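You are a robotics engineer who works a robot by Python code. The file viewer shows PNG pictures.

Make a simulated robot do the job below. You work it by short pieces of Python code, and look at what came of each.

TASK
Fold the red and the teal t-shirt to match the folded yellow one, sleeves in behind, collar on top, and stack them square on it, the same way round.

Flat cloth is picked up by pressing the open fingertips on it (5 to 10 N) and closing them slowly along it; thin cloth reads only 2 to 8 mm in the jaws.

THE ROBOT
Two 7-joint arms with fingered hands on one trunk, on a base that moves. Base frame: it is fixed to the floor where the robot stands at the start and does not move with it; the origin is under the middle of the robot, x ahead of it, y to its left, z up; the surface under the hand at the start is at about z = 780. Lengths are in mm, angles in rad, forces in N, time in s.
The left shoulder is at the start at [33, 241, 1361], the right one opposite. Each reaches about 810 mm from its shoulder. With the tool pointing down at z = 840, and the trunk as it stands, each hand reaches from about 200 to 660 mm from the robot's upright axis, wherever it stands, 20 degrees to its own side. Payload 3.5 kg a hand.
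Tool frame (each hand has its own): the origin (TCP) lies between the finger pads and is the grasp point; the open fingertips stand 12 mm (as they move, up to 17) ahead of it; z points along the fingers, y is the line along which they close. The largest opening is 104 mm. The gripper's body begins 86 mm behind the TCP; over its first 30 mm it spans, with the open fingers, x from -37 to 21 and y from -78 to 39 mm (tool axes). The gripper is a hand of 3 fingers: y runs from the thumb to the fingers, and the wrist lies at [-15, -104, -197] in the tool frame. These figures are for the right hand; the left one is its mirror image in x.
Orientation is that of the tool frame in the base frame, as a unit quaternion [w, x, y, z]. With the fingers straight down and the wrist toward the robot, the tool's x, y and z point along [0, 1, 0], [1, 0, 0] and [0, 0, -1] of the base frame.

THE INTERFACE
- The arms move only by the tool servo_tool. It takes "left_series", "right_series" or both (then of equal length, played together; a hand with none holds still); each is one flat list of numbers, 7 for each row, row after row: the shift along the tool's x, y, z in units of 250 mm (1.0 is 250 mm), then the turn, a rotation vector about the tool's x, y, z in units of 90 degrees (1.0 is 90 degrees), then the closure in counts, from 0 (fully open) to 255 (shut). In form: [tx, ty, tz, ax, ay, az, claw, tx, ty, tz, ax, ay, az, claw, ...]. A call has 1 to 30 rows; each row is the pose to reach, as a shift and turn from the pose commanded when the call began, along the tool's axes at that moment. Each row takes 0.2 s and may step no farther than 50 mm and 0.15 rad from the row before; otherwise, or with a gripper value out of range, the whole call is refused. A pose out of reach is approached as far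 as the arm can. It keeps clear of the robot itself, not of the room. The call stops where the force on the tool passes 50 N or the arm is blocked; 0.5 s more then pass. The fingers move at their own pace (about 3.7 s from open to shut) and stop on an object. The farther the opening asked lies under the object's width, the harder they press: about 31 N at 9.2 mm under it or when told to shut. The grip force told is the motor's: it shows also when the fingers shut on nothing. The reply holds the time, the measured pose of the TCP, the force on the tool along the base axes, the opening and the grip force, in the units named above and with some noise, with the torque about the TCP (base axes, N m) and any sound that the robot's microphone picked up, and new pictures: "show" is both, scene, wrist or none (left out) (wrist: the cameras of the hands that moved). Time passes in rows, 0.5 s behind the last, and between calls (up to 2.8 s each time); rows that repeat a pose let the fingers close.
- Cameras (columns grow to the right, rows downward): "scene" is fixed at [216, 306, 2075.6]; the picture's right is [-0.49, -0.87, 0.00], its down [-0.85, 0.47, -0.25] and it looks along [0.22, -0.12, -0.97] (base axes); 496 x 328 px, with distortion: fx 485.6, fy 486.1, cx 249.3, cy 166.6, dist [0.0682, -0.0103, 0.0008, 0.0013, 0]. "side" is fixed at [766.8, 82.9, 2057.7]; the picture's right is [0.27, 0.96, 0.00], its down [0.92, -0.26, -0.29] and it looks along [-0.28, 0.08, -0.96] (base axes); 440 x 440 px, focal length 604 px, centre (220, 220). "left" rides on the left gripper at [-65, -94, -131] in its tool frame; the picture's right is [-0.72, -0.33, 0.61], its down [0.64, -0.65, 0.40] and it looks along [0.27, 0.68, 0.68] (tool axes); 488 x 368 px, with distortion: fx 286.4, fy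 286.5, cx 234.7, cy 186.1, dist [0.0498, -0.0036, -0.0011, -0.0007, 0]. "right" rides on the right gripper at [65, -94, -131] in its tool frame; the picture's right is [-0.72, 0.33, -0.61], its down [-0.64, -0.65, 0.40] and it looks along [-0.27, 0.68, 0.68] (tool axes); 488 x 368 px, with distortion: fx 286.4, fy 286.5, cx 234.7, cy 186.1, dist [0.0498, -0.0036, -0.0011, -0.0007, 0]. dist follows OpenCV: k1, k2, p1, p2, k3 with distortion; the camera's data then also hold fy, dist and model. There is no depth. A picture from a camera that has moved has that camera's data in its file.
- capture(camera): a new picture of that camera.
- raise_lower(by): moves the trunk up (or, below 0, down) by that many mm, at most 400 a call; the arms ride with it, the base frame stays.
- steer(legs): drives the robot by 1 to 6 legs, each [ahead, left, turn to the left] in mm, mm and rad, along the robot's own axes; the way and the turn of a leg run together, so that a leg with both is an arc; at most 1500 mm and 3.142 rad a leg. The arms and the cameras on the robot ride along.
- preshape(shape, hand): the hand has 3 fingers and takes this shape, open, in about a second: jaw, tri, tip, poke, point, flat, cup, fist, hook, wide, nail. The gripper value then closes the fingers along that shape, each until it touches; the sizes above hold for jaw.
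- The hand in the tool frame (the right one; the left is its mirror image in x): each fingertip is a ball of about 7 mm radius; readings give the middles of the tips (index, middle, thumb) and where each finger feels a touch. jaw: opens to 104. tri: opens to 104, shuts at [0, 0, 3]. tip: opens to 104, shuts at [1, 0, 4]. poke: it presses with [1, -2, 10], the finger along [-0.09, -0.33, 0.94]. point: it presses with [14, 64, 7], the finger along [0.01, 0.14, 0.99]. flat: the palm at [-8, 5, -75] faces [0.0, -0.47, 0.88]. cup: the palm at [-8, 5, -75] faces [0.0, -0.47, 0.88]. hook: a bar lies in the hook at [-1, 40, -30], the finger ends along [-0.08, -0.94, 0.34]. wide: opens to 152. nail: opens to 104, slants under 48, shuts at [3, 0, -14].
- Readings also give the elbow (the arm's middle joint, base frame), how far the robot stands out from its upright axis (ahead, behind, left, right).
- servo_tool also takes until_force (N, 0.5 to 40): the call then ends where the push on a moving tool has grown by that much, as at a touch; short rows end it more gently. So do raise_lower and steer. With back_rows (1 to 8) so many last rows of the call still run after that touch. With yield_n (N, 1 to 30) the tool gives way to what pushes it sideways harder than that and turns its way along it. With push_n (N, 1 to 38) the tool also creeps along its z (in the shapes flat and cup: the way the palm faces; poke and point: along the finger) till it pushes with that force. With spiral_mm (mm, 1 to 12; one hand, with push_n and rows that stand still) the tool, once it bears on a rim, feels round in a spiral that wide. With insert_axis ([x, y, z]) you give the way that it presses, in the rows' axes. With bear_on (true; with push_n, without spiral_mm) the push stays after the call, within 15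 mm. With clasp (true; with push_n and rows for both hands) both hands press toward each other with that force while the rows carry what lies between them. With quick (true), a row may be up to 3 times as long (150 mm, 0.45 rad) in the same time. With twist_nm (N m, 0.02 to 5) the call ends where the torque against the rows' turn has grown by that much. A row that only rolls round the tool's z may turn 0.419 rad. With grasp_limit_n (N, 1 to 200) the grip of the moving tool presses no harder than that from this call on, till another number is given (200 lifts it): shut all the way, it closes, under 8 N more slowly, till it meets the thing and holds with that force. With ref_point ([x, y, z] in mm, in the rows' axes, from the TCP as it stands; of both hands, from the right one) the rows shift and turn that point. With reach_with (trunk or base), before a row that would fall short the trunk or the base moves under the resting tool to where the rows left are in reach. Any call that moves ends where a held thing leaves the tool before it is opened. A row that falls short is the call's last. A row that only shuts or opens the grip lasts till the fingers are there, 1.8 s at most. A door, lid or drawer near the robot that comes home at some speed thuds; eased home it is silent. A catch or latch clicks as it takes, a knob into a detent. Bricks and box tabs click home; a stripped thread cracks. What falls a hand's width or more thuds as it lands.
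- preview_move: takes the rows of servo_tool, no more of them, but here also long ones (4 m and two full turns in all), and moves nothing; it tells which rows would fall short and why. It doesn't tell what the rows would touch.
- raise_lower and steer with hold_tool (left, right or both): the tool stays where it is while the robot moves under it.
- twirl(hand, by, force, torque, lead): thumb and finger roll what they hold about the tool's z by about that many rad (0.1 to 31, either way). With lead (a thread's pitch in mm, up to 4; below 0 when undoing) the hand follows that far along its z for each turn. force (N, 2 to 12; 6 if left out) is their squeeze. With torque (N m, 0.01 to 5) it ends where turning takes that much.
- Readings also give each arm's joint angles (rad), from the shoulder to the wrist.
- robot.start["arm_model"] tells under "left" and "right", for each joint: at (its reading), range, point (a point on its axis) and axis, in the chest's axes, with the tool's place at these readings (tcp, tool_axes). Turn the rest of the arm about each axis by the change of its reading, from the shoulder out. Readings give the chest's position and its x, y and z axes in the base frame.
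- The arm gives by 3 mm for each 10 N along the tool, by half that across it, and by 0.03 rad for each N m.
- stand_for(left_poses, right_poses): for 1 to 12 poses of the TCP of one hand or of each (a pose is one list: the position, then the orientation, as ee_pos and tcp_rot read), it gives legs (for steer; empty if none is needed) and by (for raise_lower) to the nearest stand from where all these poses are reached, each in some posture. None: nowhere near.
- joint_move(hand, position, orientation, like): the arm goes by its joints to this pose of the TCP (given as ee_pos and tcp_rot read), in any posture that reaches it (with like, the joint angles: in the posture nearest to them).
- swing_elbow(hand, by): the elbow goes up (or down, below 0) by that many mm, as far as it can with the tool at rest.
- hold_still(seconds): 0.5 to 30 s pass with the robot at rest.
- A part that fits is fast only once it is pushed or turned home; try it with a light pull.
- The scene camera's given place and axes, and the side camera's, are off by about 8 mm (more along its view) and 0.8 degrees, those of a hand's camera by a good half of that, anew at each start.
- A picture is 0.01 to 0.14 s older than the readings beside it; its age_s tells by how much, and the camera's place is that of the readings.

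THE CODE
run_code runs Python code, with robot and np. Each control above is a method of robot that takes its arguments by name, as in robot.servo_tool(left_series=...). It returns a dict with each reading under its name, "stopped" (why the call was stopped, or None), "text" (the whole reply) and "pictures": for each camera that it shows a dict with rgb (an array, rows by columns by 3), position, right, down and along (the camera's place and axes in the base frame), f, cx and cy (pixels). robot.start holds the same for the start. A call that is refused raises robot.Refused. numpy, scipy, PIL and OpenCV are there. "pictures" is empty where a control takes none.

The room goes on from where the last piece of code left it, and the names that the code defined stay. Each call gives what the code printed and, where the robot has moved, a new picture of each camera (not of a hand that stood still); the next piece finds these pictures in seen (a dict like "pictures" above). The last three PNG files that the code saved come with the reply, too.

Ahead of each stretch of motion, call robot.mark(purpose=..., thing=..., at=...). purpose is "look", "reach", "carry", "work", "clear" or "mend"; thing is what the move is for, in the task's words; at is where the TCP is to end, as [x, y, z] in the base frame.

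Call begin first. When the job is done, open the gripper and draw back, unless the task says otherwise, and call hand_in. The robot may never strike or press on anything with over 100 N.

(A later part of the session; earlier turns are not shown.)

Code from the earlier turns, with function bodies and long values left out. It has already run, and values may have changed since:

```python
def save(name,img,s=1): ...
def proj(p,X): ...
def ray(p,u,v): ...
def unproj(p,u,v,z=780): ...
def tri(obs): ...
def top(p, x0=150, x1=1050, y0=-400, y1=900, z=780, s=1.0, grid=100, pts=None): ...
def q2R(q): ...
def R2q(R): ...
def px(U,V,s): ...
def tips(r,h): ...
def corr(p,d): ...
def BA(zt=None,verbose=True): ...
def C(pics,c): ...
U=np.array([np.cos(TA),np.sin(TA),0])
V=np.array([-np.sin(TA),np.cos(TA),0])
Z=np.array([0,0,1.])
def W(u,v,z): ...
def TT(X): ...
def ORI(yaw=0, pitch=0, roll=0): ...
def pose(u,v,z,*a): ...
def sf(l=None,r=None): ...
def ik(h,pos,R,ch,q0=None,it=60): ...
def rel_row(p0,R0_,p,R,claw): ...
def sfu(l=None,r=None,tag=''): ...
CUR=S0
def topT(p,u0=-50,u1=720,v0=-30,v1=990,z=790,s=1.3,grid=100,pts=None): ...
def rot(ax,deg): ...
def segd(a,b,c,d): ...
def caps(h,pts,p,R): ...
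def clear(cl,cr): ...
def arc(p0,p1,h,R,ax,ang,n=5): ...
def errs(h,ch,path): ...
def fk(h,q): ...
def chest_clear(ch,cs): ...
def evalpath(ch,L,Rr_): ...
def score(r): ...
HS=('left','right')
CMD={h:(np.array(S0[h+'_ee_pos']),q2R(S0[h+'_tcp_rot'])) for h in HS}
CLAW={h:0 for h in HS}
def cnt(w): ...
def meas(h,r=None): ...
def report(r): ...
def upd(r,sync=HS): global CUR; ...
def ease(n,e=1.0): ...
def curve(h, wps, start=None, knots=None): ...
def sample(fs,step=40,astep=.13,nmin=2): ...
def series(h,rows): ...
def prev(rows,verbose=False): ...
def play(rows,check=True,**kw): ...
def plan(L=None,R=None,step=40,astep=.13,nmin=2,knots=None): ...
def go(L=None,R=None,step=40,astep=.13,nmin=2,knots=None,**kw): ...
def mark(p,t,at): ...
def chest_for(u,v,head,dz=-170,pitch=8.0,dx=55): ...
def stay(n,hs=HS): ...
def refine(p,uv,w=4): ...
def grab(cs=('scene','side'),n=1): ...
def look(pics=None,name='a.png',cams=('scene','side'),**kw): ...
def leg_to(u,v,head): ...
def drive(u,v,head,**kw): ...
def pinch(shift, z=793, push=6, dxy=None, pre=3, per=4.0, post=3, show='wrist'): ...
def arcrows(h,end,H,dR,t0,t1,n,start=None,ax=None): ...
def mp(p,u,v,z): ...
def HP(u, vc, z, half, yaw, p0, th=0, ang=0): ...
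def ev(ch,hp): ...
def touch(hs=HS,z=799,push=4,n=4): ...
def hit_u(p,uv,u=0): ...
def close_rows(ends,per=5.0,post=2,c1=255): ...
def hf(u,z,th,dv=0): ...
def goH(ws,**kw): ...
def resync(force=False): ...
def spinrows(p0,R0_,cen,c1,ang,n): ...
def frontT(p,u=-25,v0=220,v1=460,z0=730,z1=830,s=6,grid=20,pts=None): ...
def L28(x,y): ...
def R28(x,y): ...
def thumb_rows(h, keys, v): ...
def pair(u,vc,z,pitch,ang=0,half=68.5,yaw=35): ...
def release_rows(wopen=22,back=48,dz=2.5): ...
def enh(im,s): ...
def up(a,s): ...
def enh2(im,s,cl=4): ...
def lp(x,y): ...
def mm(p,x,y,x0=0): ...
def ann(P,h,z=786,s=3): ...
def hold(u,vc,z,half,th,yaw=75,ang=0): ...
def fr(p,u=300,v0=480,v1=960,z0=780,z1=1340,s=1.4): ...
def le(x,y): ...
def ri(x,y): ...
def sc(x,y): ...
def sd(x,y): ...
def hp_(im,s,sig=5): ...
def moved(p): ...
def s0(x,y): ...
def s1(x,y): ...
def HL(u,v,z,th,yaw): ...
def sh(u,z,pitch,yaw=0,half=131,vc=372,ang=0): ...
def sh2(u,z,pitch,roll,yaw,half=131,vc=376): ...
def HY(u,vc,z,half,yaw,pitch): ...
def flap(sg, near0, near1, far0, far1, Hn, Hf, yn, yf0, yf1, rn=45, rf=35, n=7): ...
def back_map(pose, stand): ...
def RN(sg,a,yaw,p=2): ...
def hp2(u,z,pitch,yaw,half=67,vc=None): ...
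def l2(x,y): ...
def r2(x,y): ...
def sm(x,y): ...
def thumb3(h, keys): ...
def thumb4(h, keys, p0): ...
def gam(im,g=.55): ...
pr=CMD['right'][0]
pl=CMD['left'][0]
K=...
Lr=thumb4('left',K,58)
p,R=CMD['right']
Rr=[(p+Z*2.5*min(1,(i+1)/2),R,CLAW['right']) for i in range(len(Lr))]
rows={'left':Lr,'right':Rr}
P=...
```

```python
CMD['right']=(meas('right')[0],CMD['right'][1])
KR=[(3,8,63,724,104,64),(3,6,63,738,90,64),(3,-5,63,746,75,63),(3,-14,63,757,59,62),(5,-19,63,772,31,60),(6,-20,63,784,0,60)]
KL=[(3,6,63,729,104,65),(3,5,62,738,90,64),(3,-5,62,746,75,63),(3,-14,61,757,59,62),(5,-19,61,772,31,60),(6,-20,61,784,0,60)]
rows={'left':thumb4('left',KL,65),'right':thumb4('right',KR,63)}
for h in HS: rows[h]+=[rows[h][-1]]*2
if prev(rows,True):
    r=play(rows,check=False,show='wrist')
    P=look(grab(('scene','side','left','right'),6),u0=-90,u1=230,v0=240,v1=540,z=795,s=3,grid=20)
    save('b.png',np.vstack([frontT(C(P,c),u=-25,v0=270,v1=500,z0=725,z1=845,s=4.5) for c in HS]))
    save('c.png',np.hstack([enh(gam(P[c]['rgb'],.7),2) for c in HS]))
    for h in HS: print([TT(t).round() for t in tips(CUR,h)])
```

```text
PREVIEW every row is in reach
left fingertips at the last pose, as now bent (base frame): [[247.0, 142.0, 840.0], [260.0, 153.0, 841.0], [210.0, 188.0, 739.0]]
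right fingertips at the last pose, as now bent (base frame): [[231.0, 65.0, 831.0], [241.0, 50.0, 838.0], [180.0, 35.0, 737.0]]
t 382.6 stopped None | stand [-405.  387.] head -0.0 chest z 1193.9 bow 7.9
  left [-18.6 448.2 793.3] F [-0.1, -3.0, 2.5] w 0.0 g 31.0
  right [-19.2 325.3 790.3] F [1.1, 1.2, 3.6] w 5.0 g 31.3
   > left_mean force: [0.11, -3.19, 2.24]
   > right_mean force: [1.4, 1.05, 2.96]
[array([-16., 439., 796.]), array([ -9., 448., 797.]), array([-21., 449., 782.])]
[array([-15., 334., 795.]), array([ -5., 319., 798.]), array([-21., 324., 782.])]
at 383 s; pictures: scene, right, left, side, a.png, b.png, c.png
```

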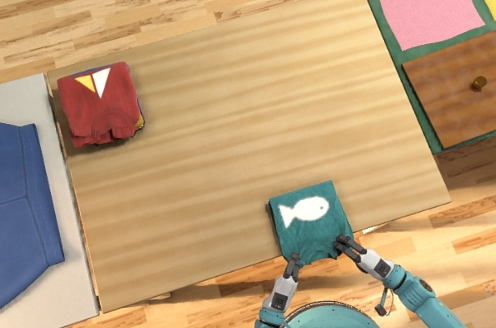

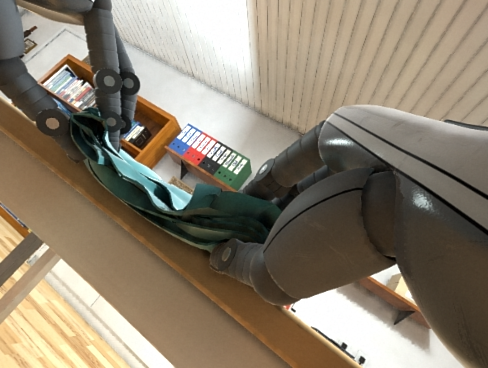

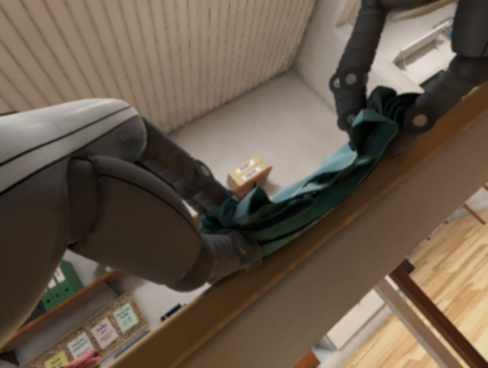

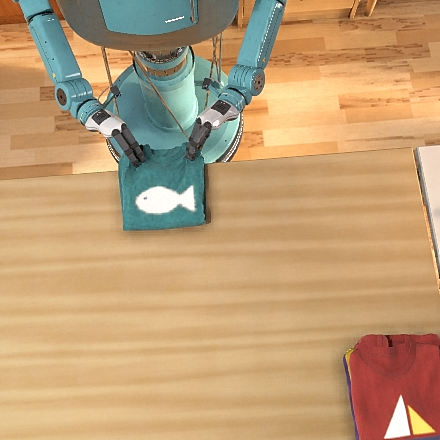

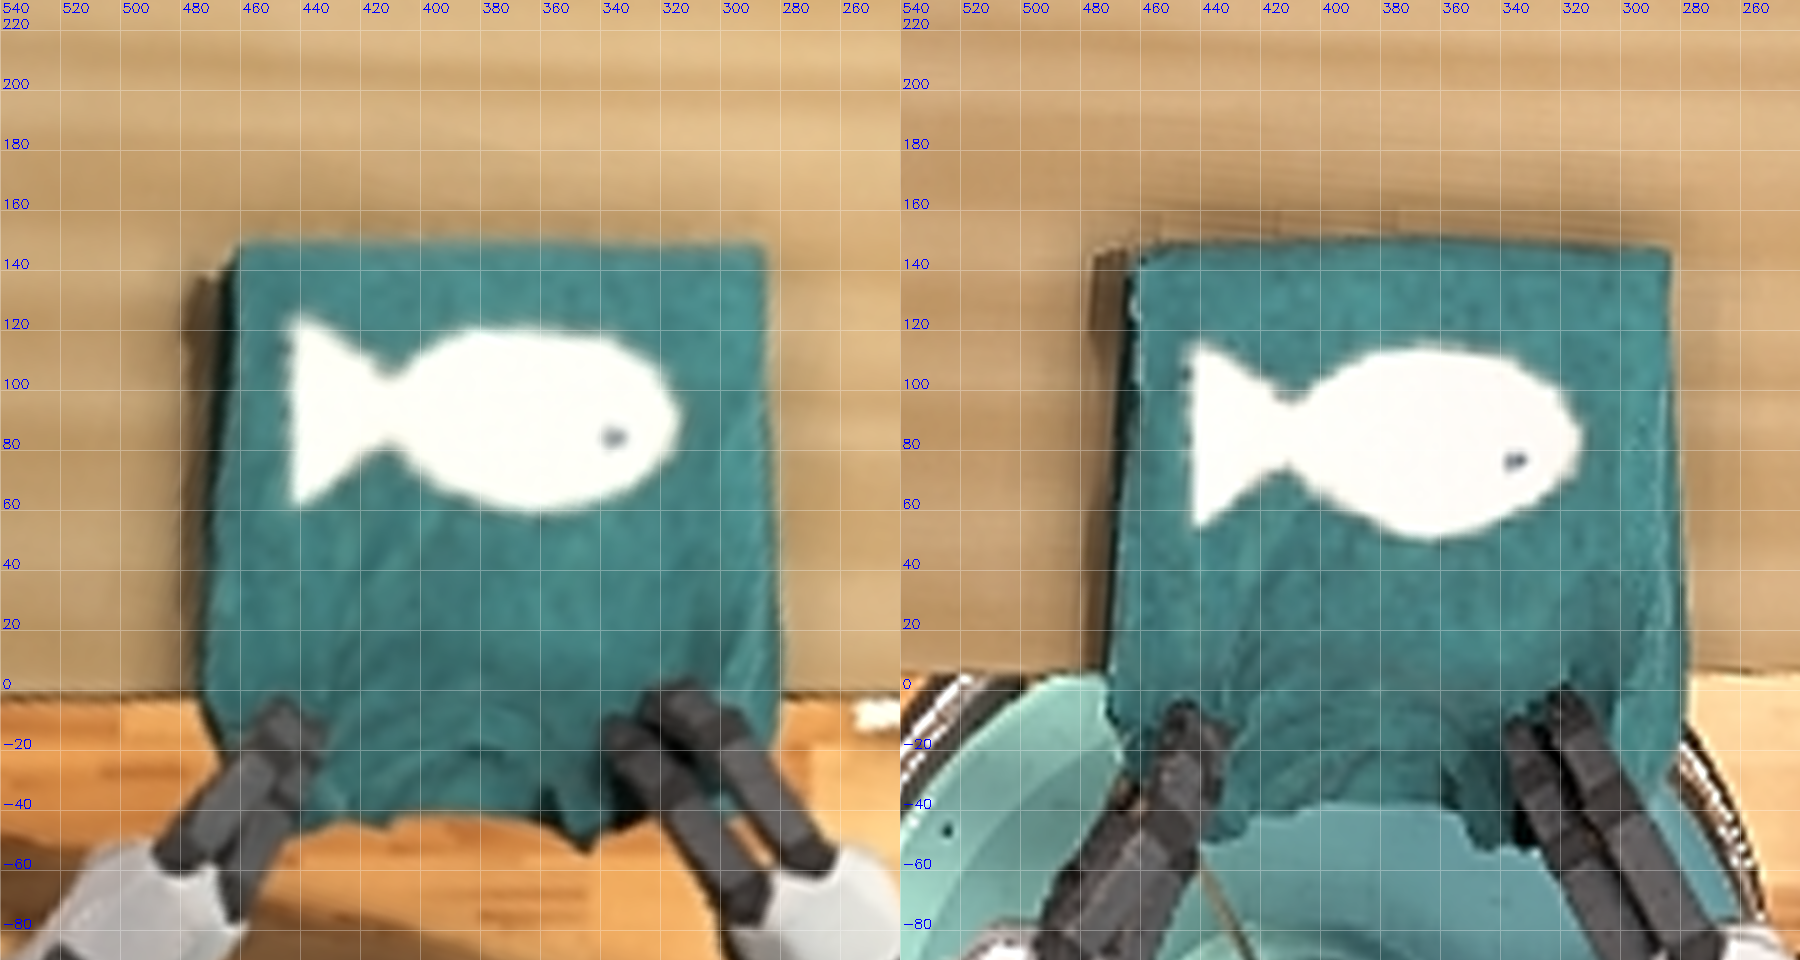

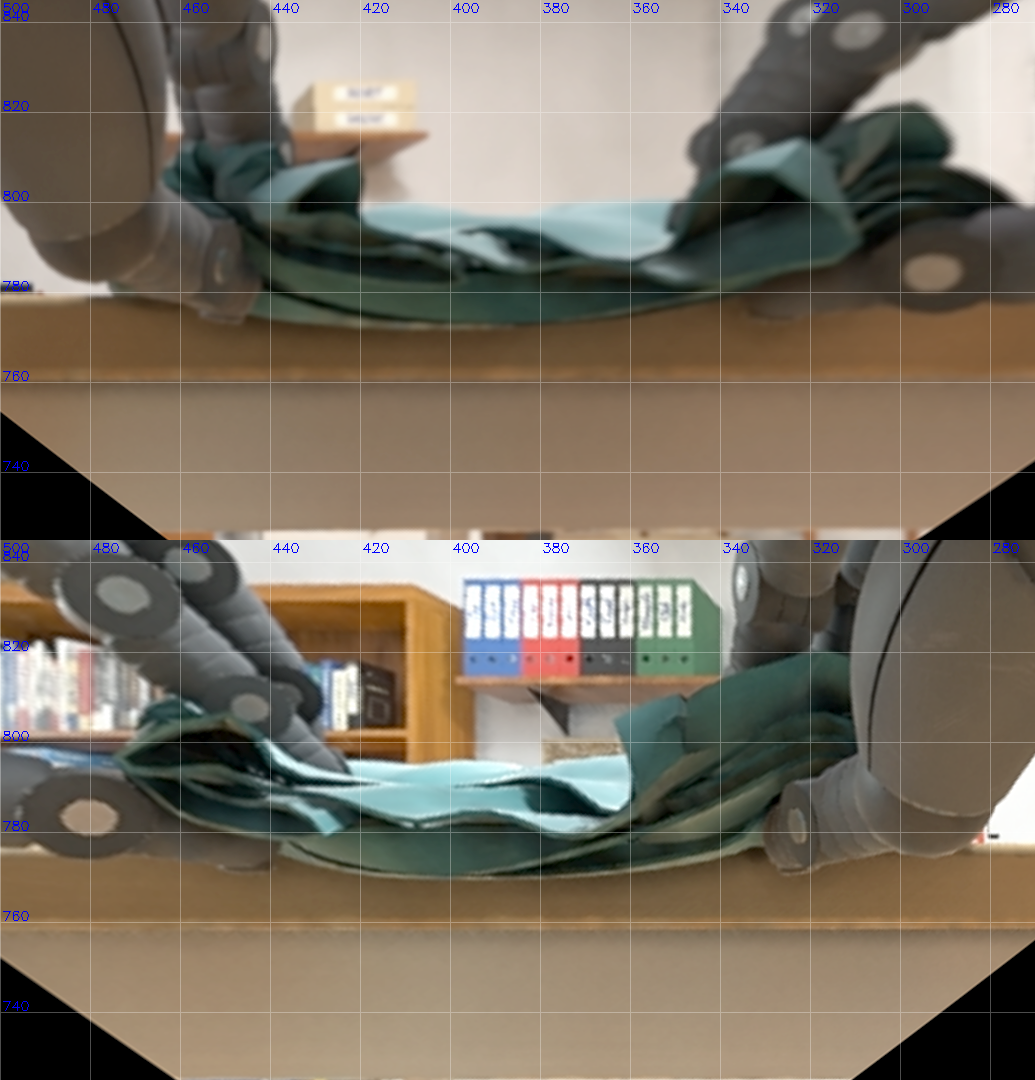

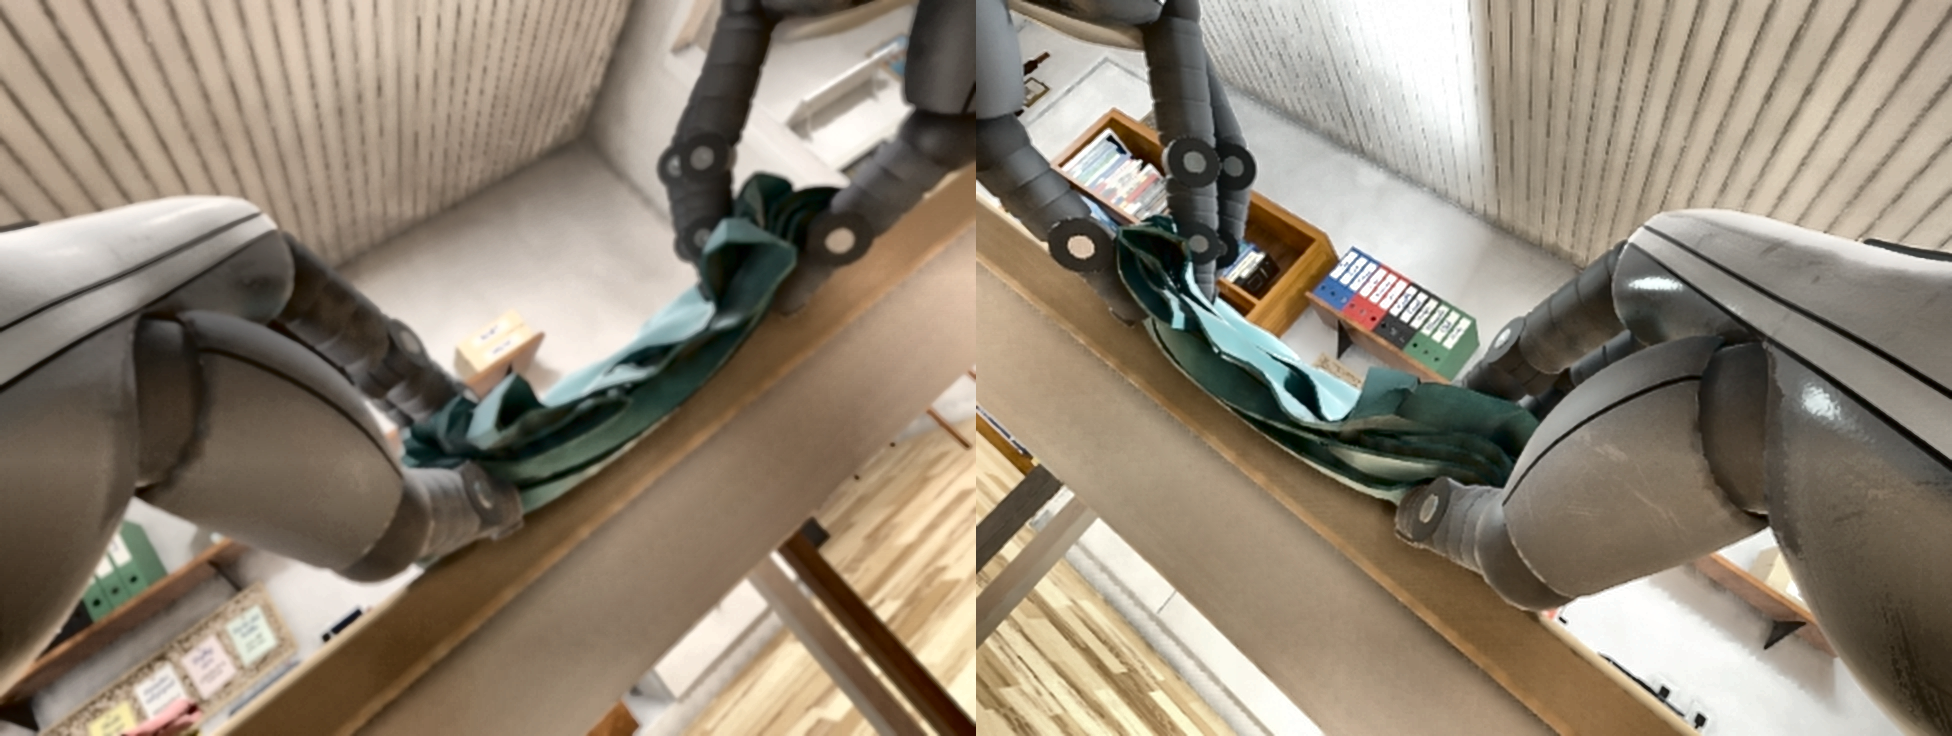

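```python
H2=62.5
ws=[pair(-16,387,822,59,0,H2),pair(12,389,900,55,0,H2),pair(75,398,1000,50,0,H2),pair(200,430,1062,46,-.8,H2),pair(335,474,1070,46,-1.5,H2)]
rows=plan([w['left'] for w in ws],[w['right'] for w in ws],step=36); print(len(rows['left']))
if prev(rows,True):
    mark('carry','folded teal t-shirt onto the stack',W(466,889,868))
    r=play(rows,check=False,show='wrist')
    P=grab(('scene','side','left','right'),4)
    save('a.png',np.hstack([enh(P['scene']['rgb'][40:220,150:350],4),enh(P['side']['rgb'][210:390,100:300],4)]))
    save('b.png',np.hstack([enh(gam(P[c]['rgb'],.7),2) for c in HS]))
```

```text
18
PREVIEW every row is in reach
left fingertips at the last pose, as now bent (base frame): [[596.0, 180.0, 1072.0], [605.0, 187.0, 1071.0], [589.0, 192.0, 1059.0]]
right fingertips at the last pose, as now bent (base frame): [[575.0, 73.0, 1072.0], [583.0, 57.0, 1071.0], [564.0, 65.0, 1059.0]]
t 386.8 stopped None | stand [-405.  387.] head -0.0 chest z 1194.1 bow 7.9
  left [ 337.4  536.8 1071.3] F [-1.2, -2.9, -1.6] w 0.0 g 31.1
  right [ 333.5  411.5 1067.8] F [0.7, 1.6, -0.5] w 4.0 g 30.7
at 387 s; pictures: scene, right, left, side, a.png, b.png
```

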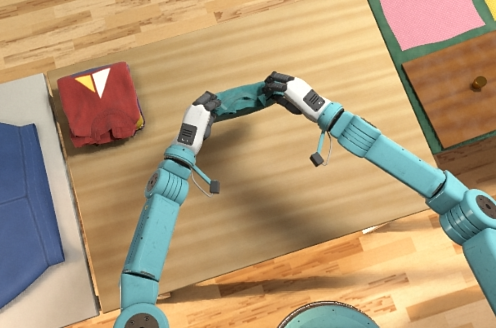

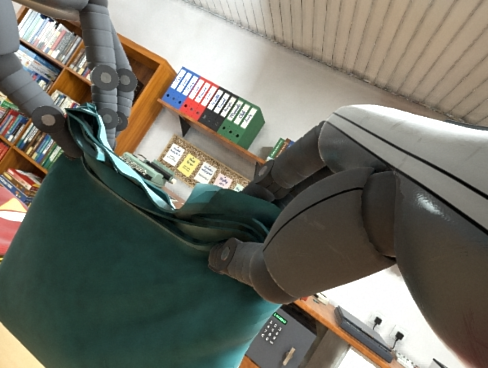

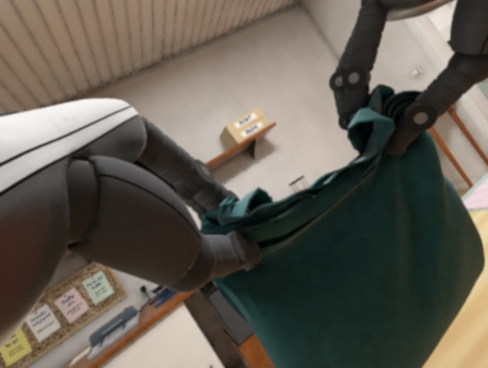

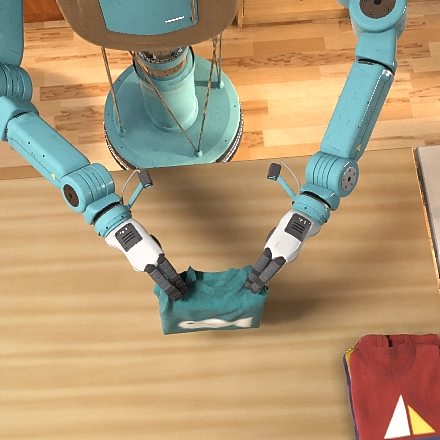

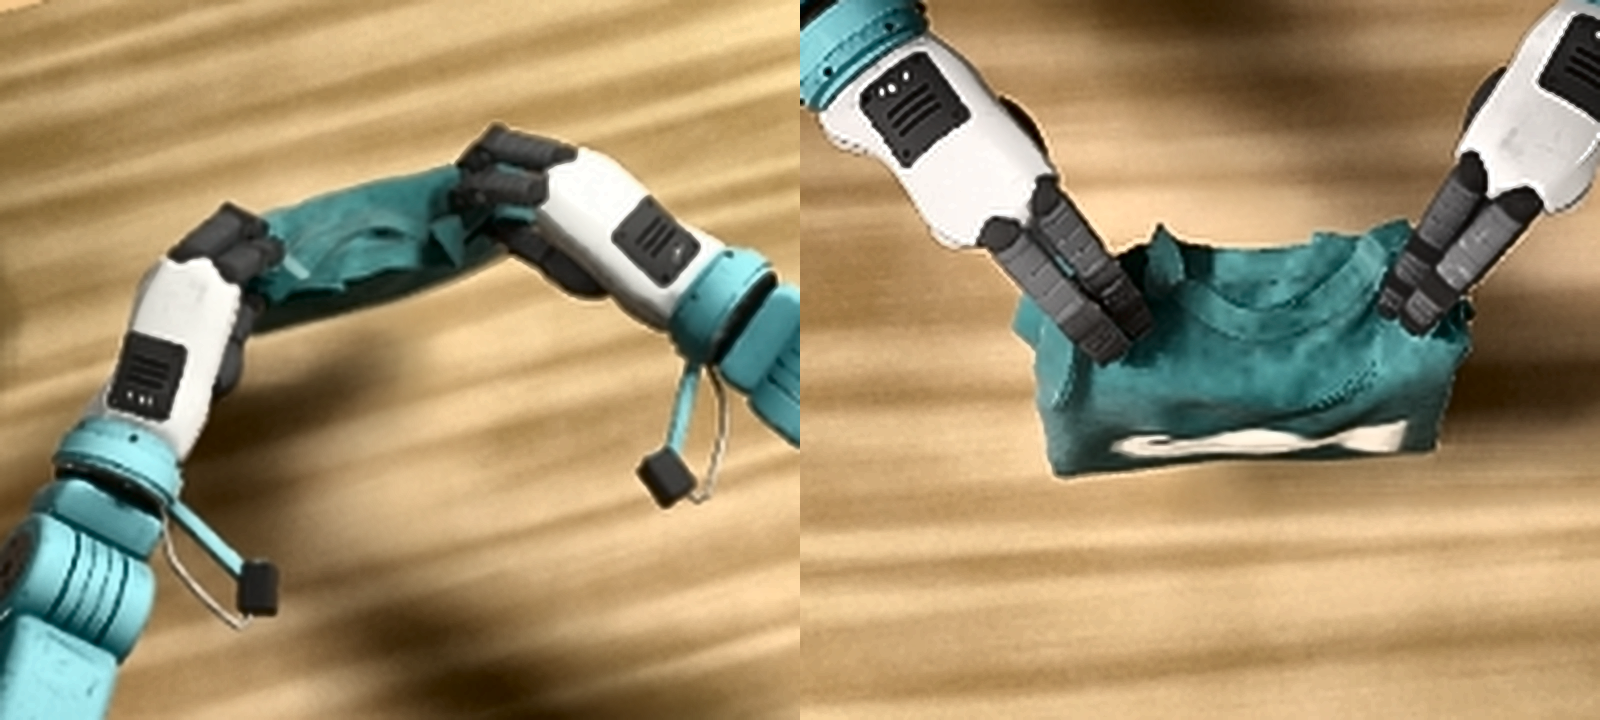

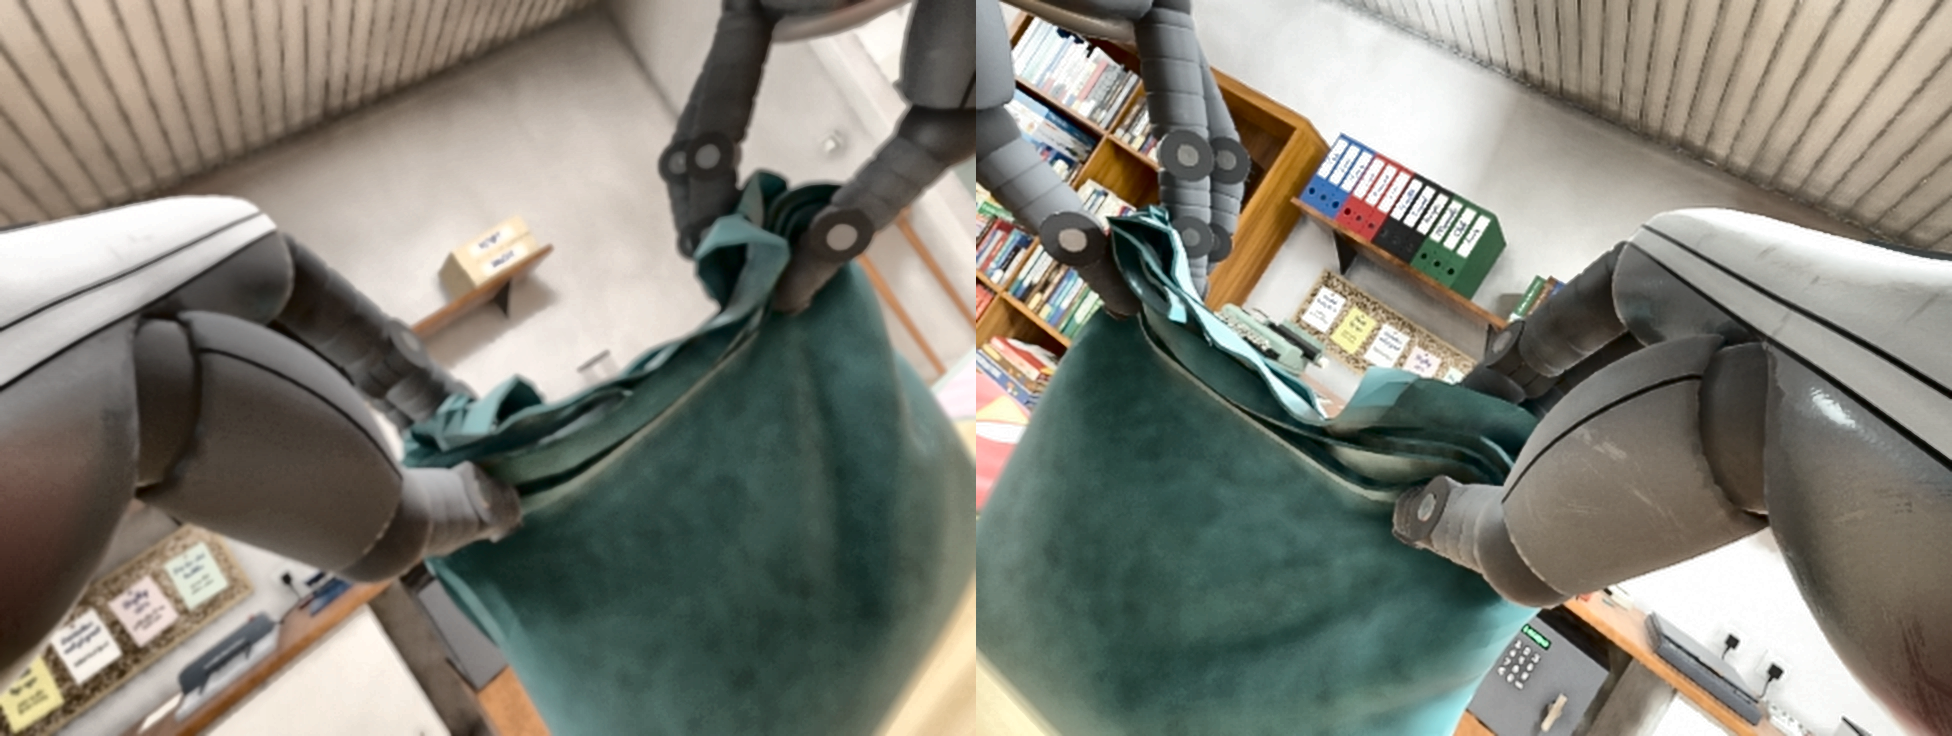

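```python
Sd=C(P,'side')
for x,y in[(1055,476),(1437,451)]:
    a=px(x-800,y,4); print([TT(unproj(Sd,100+a[0],210+a[1],z)).round() for z in(905,920)])
xy0=CUR['robot x, y, heading']; Sd0=Sd; P0=P
r=drive(-172,699,3)
P=grab(('scene','side','left','right'),6)
look(P,u0=380,u1=700,v0=680,v1=980,z=850,s=3,grid=20)
save('b.png',np.hstack([enh(gam(P[c]['rgb'],.7),2) for c in HS]))
```

```text
[array([380., 369., 905.]), array([382., 370., 920.])]
[array([383., 551., 905.]), array([385., 550., 920.])]
t 391.4 stopped None | stand [-169.  696.] head 3.5 chest z 1194.0 bow 7.9
  left [ 563.1  888.9 1069.3] F [-1.4, -3.5, -1.3] w 0.0 g 30.7
  right [ 566.5  763.4 1067.4] F [0.9, 1.6, -0.7] w 4.0 g 31.1
at 392 s; pictures: scene, right, left, side, a.png, b.png
```

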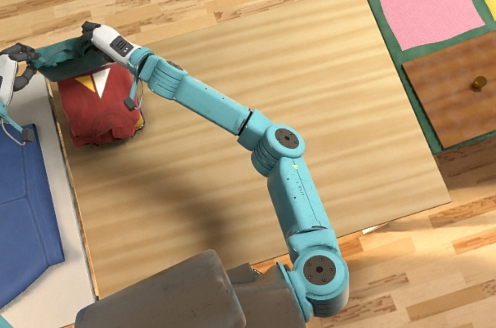

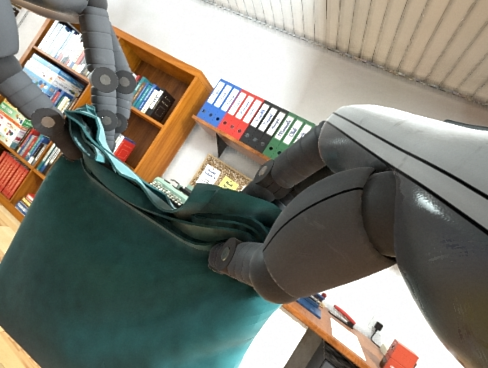

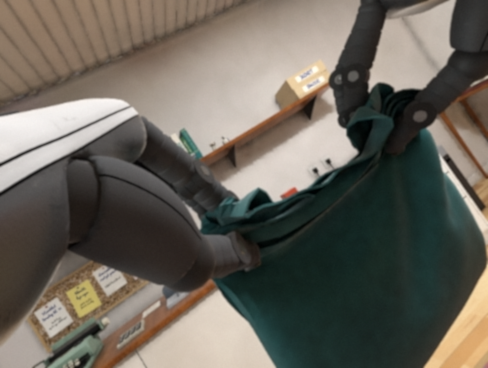

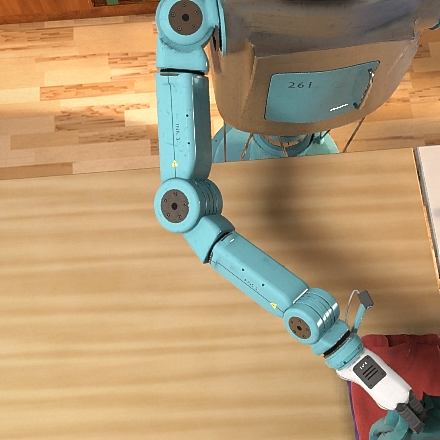

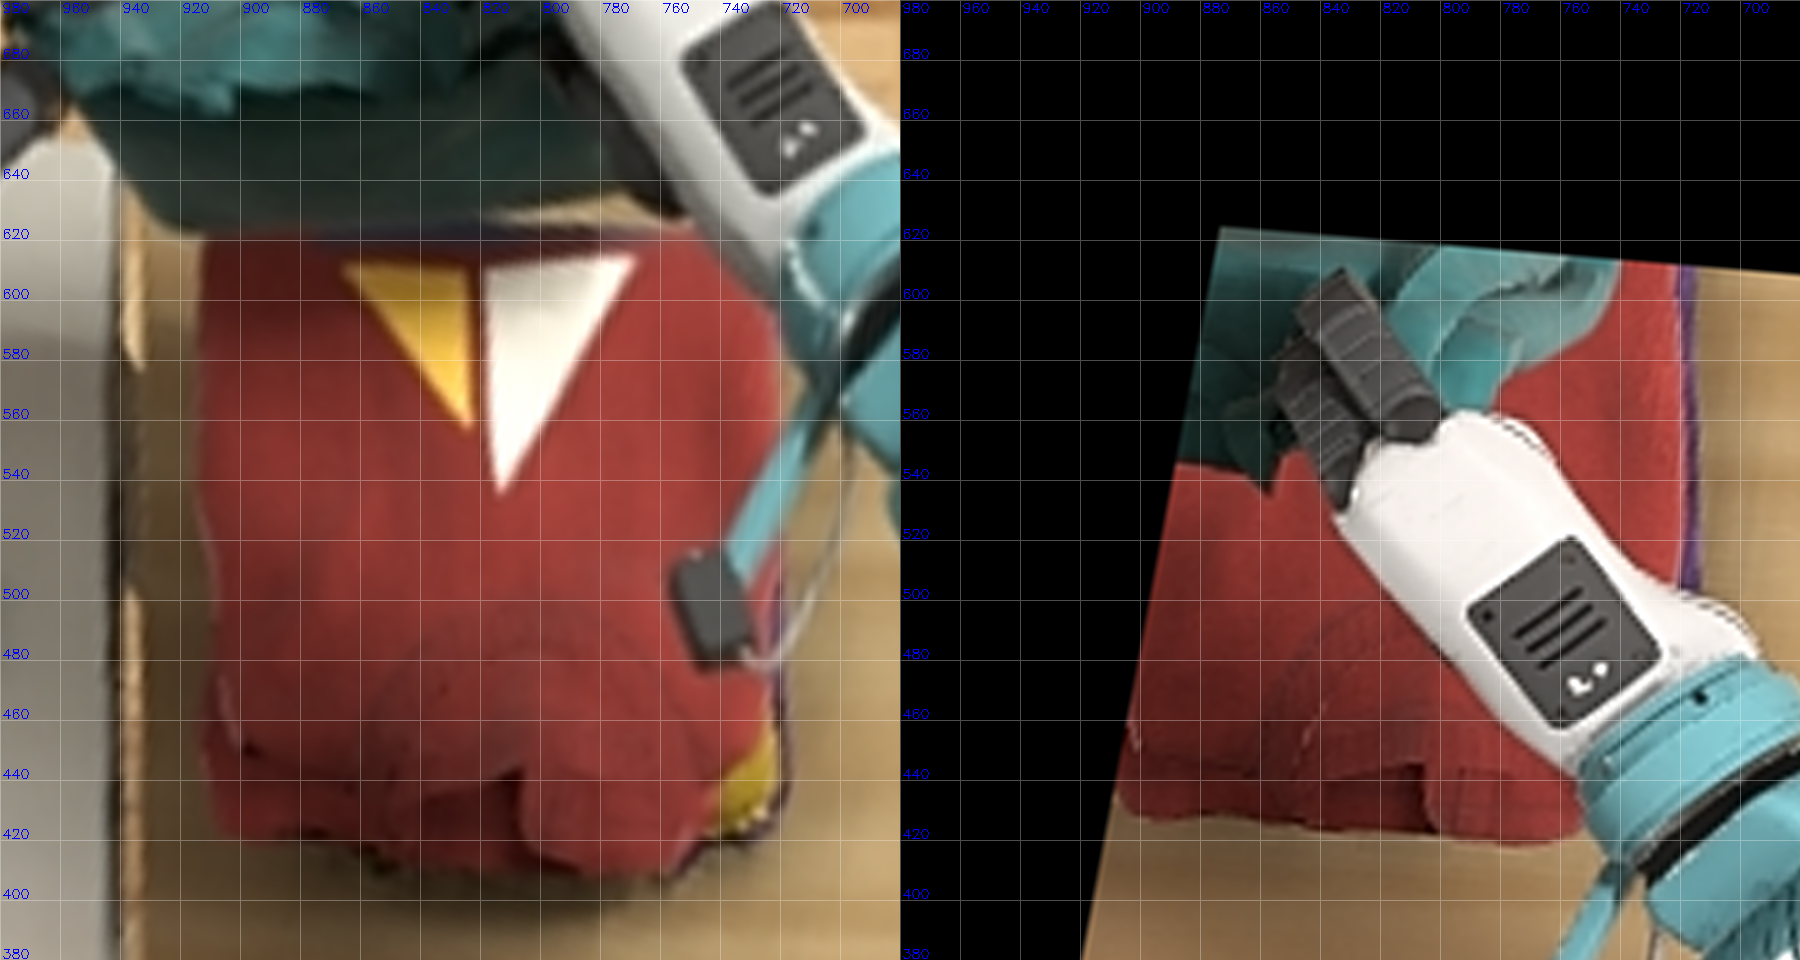

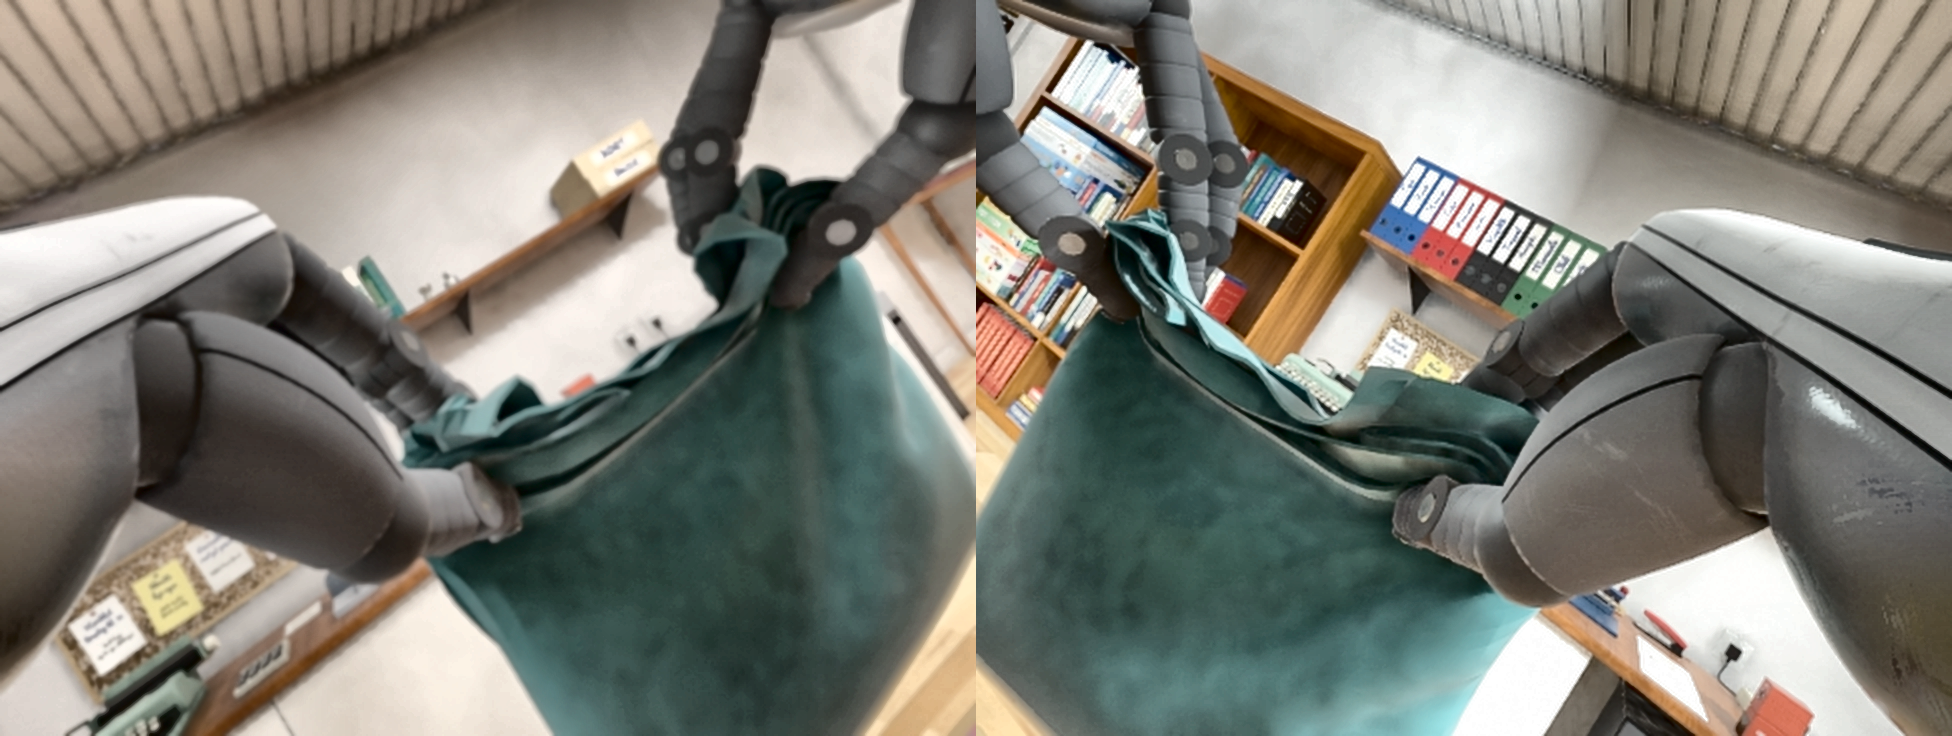

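```python
print(CMD, CLAW)
pics=grab(['scene','side','left','right'],1)
```

```text
{'left': (array([ 882.9,  493.1, 1069.3]), array([[ 0.67388469,  0.55651016,  0.48597929],
       [ 0.72528046, -0.37285101, -0.57874898],
       [-0.14088182,  0.74248136, -0.65488453]])), 'right': (array([ 863. ,  369.1, 1067.4]), array([[-0.42316668,  0.64432386,  0.63700607],
       [ 0.89518532,  0.18875925,  0.40374892],
       [ 0.13990428,  0.74109157, -0.65666588]]))} {'left': 255.0, 'right': 255.0}
at 392 s; pictures: none, as the robot has not moved
```

```python
from PIL import Image
def up(a,s): return np.array(Image.fromarray(a).resize((int(a.shape[1]*s),int(a.shape[0]*s)),Image.BICUBIC))
pics=grab(['scene','side','left','right'],3)
save('a.png',np.hstack([up(pics['scene']['rgb'],880/328)[:880],up(pics['side']['rgb'],2)[:879+1][:up(pics['scene']['rgb'],880/328).shape[0]]]))
save('b.png',np.hstack([up(pics['left']['rgb'],2),up(pics['right']['rgb'],2)]))
look(pics,name='c.png',u0=380,u1=700,v0=680,v1=980,z=850,s=3,grid=20)
print(CUR['text'])
ws=[pair(578,830,1015,46,1.5,62.5),pair(558,830,972,46,1.5,62.5),pair(518,830,920,46,1.5,62.5),pair(482,830,880,47,1.5,62.5),pair(466,829,868,48,1.5,62.5)]
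print(ws[0]['left'].__len__())
```

```text
t: 391.4
left_ee_pos: [882.9, 493.1, 1069.3]
left_tcp_rot: [0.402, 0.822, 0.39, 0.105]
left_wrist_force: [-1.4, -3.5, -1.3]
left_ft_torque: [-0.12, -0.13, 0.38]
left_width: 0.0
left_grasp_force: 30.7
left_shape: jaw
left_fingertips: [[-5.9, 5.9, 5.1], [6.2, 6.3, 5.2], [-0.3, -11.8, 3.4]]
left_joint angles: [1.765, 0.623, -1.955, 1.145, 1.161, 0.265, 0.717]
left_elbow: [503.0, 788.0, 1195.0]
right_ee_pos: [863.0, 369.1, 1067.4]
right_tcp_rot: [0.165, 0.511, 0.753, 0.38]
right_wrist_force: [0.9, 1.6, -0.7]
right_ft_torque: [0.02, 0.03, 0.14]
right_width: 4.0
right_grasp_force: 31.1
right_shape: jaw
right_fingertips: [[6.2, 8.8, 4.1], [-9.3, 9.9, 4.2], [0.1, -10.3, 1.5]]
right_joint angles: [1.265, 0.197, -0.986, 1.122, 0.473, -0.319, 0.614]
right_elbow: [435.0, 120.0, 1077.0]
trunk travel left (down, up): [-288.0, 466.0]
robot x, y, heading: [127.4, 439.4, -0.125]
stands out: [770.0, 240.0, 470.0, 350.0]
chest position: [175.2, 432.0, 1194.0]
chest axes: [[0.9824, -0.1269, -0.1374], [0.1281, 0.9918, -0.0002], [0.1363, -0.0174, 0.9905]]
2
at 392 s; pictures: b.png, c.png
```

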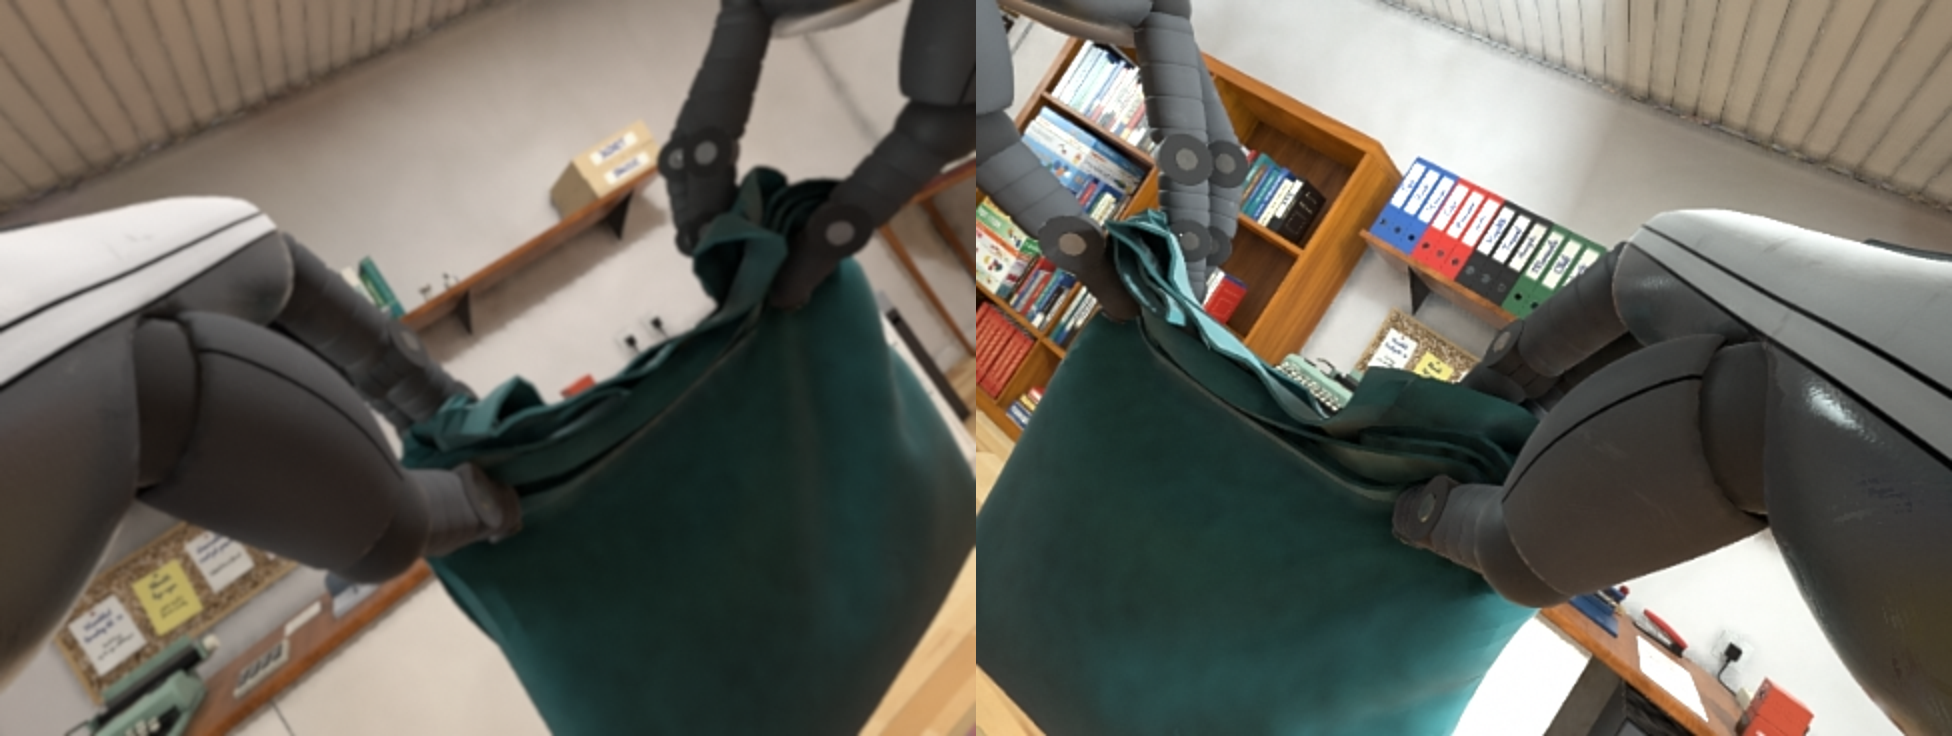

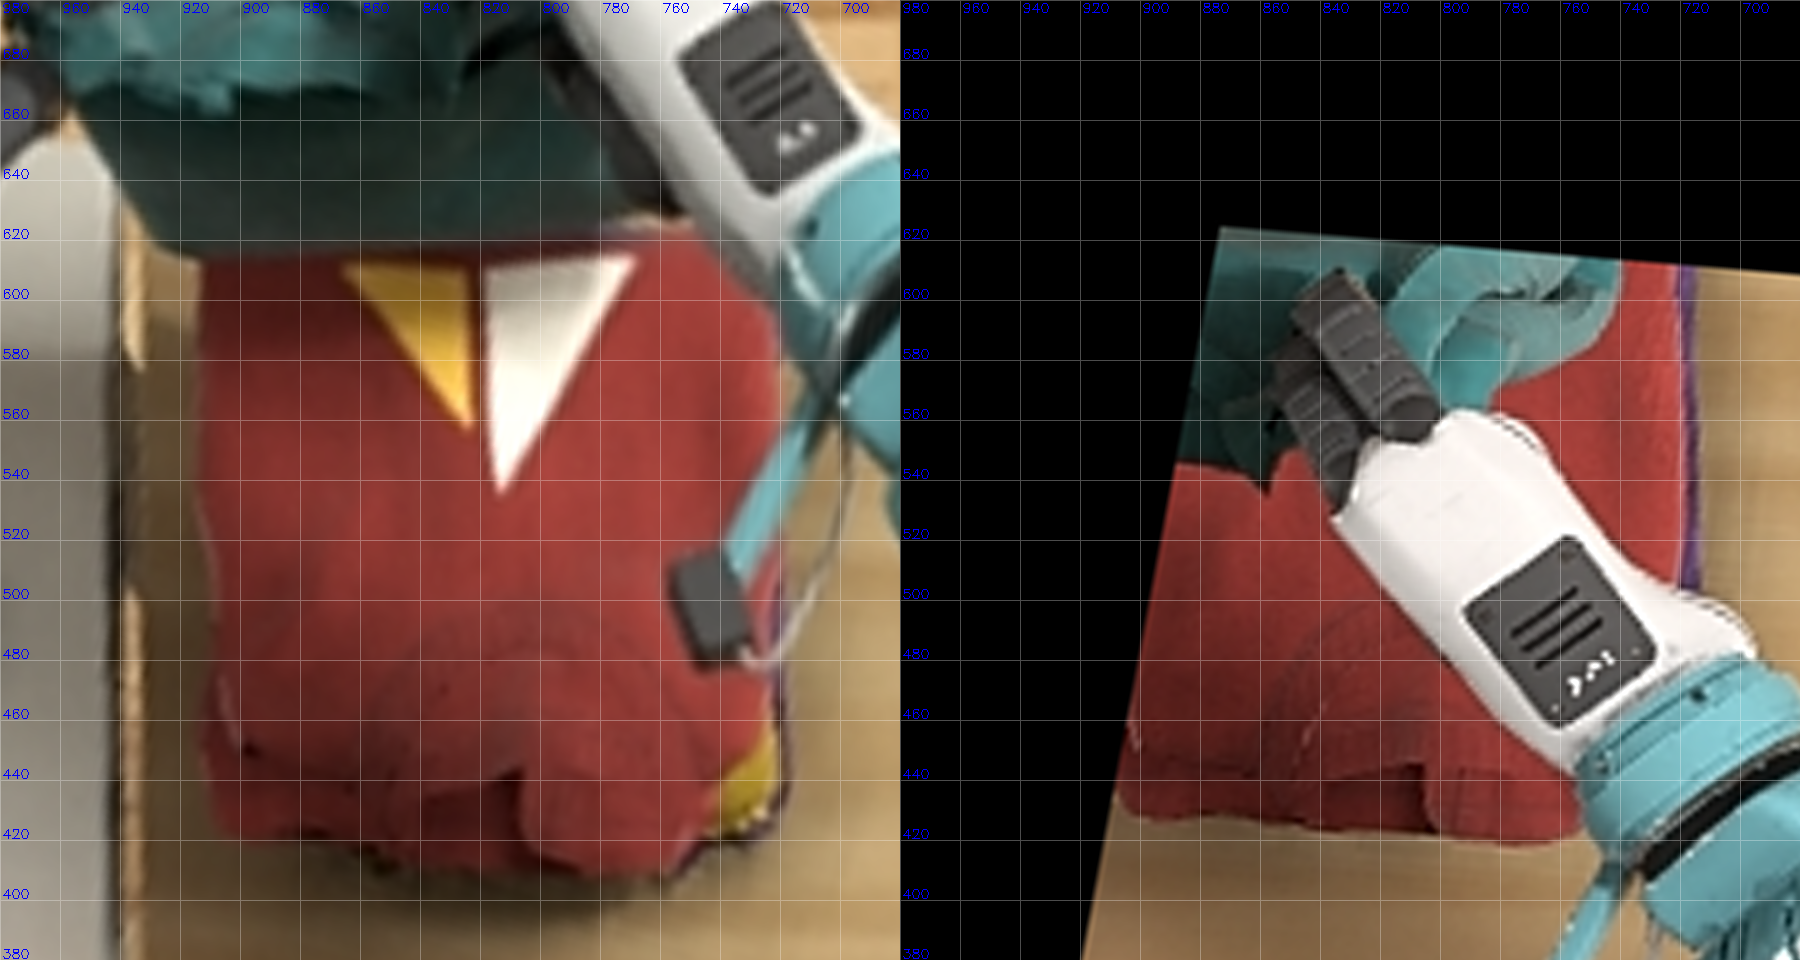

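```python
ws=[pair(577,830,1020,46,1.5,62.5),pair(560,830,974,46,1.5,62.5)]
rows=plan([w['left'] for w in ws],[w['right'] for w in ws],step=18)
print(len(rows['left']), prev(rows,True))
for h in rows: print([TT(r[0]).round().tolist() for r in rows[h]], rows[h][-1][2])
```

```text
PREVIEW every row is in reach
left fingertips at the last pose, as now bent (base frame): [[879.0, 488.0, 976.0], [888.0, 496.0, 975.0], [873.0, 500.0, 964.0]]
right fingertips at the last pose, as now bent (base frame): [[865.0, 383.0, 979.0], [871.0, 369.0, 978.0], [854.0, 373.0, 965.0]]
8 True
[[565.0, 889.0, 1066.0], [570.0, 890.0, 1055.0], [574.0, 892.0, 1038.0], [575.0, 892.0, 1021.0], [573.0, 893.0, 1004.0], [567.0, 893.0, 987.0], [561.0, 893.0, 977.0], [558.0, 892.0, 974.0]] 255.0
[[568.0, 764.0, 1064.0], [573.0, 765.0, 1053.0], [577.0, 766.0, 1037.0], [579.0, 768.0, 1020.0], [576.0, 768.0, 1003.0], [570.0, 768.0, 987.0], [564.0, 768.0, 977.0], [562.0, 768.0, 974.0]] 255.0
at 392 s; pictures: scene, side
```

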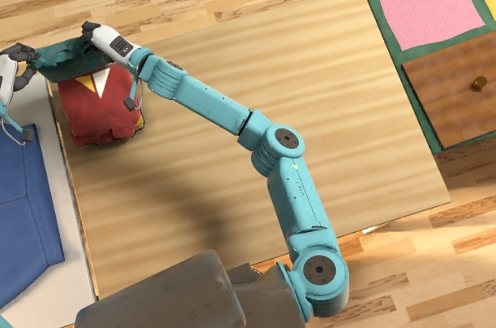

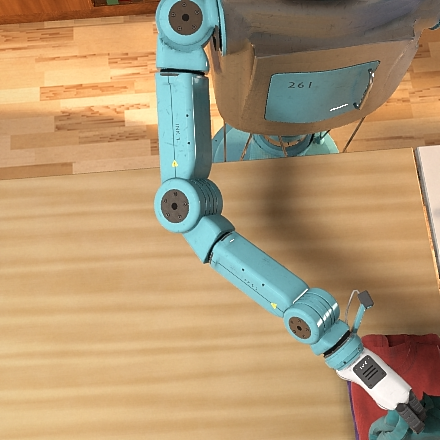

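```python
ws=[pair(577,830,1020,46,1.5,62.5),pair(558,830,976,46,1.5,62.5),pair(520,830,926,46,1.5,62.5)]
robot.mark(purpose='carry',thing='folded teal t-shirt onto the stack',at=[float(x) for x in W(466,829,868)])
rows=plan([w['left'] for w in ws],[w['right'] for w in ws],step=18)
r=play(rows)
pics=grab(['scene','side','left','right'],2)
save('b.png',np.hstack([up(pics['left']['rgb'],2),up(pics['right']['rgb'],2)]))
look(pics,name='c.png',u0=380,u1=700,v0=680,v1=980,z=860,s=3,grid=20)
```

```text
t 395.7 stopped None | stand [-169.  696.] head 3.5 chest z 1194.9 bow 7.8
  left [517.1 892.4 926.3] F [0.0, -2.9, -0.8] w 0.0 g 31.2
  right [521.5 768.2 926.2] F [0.9, 0.4, -0.3] w 4.0 g 31.3
at 396 s; pictures: scene, right, left, side, b.png, c.png
```

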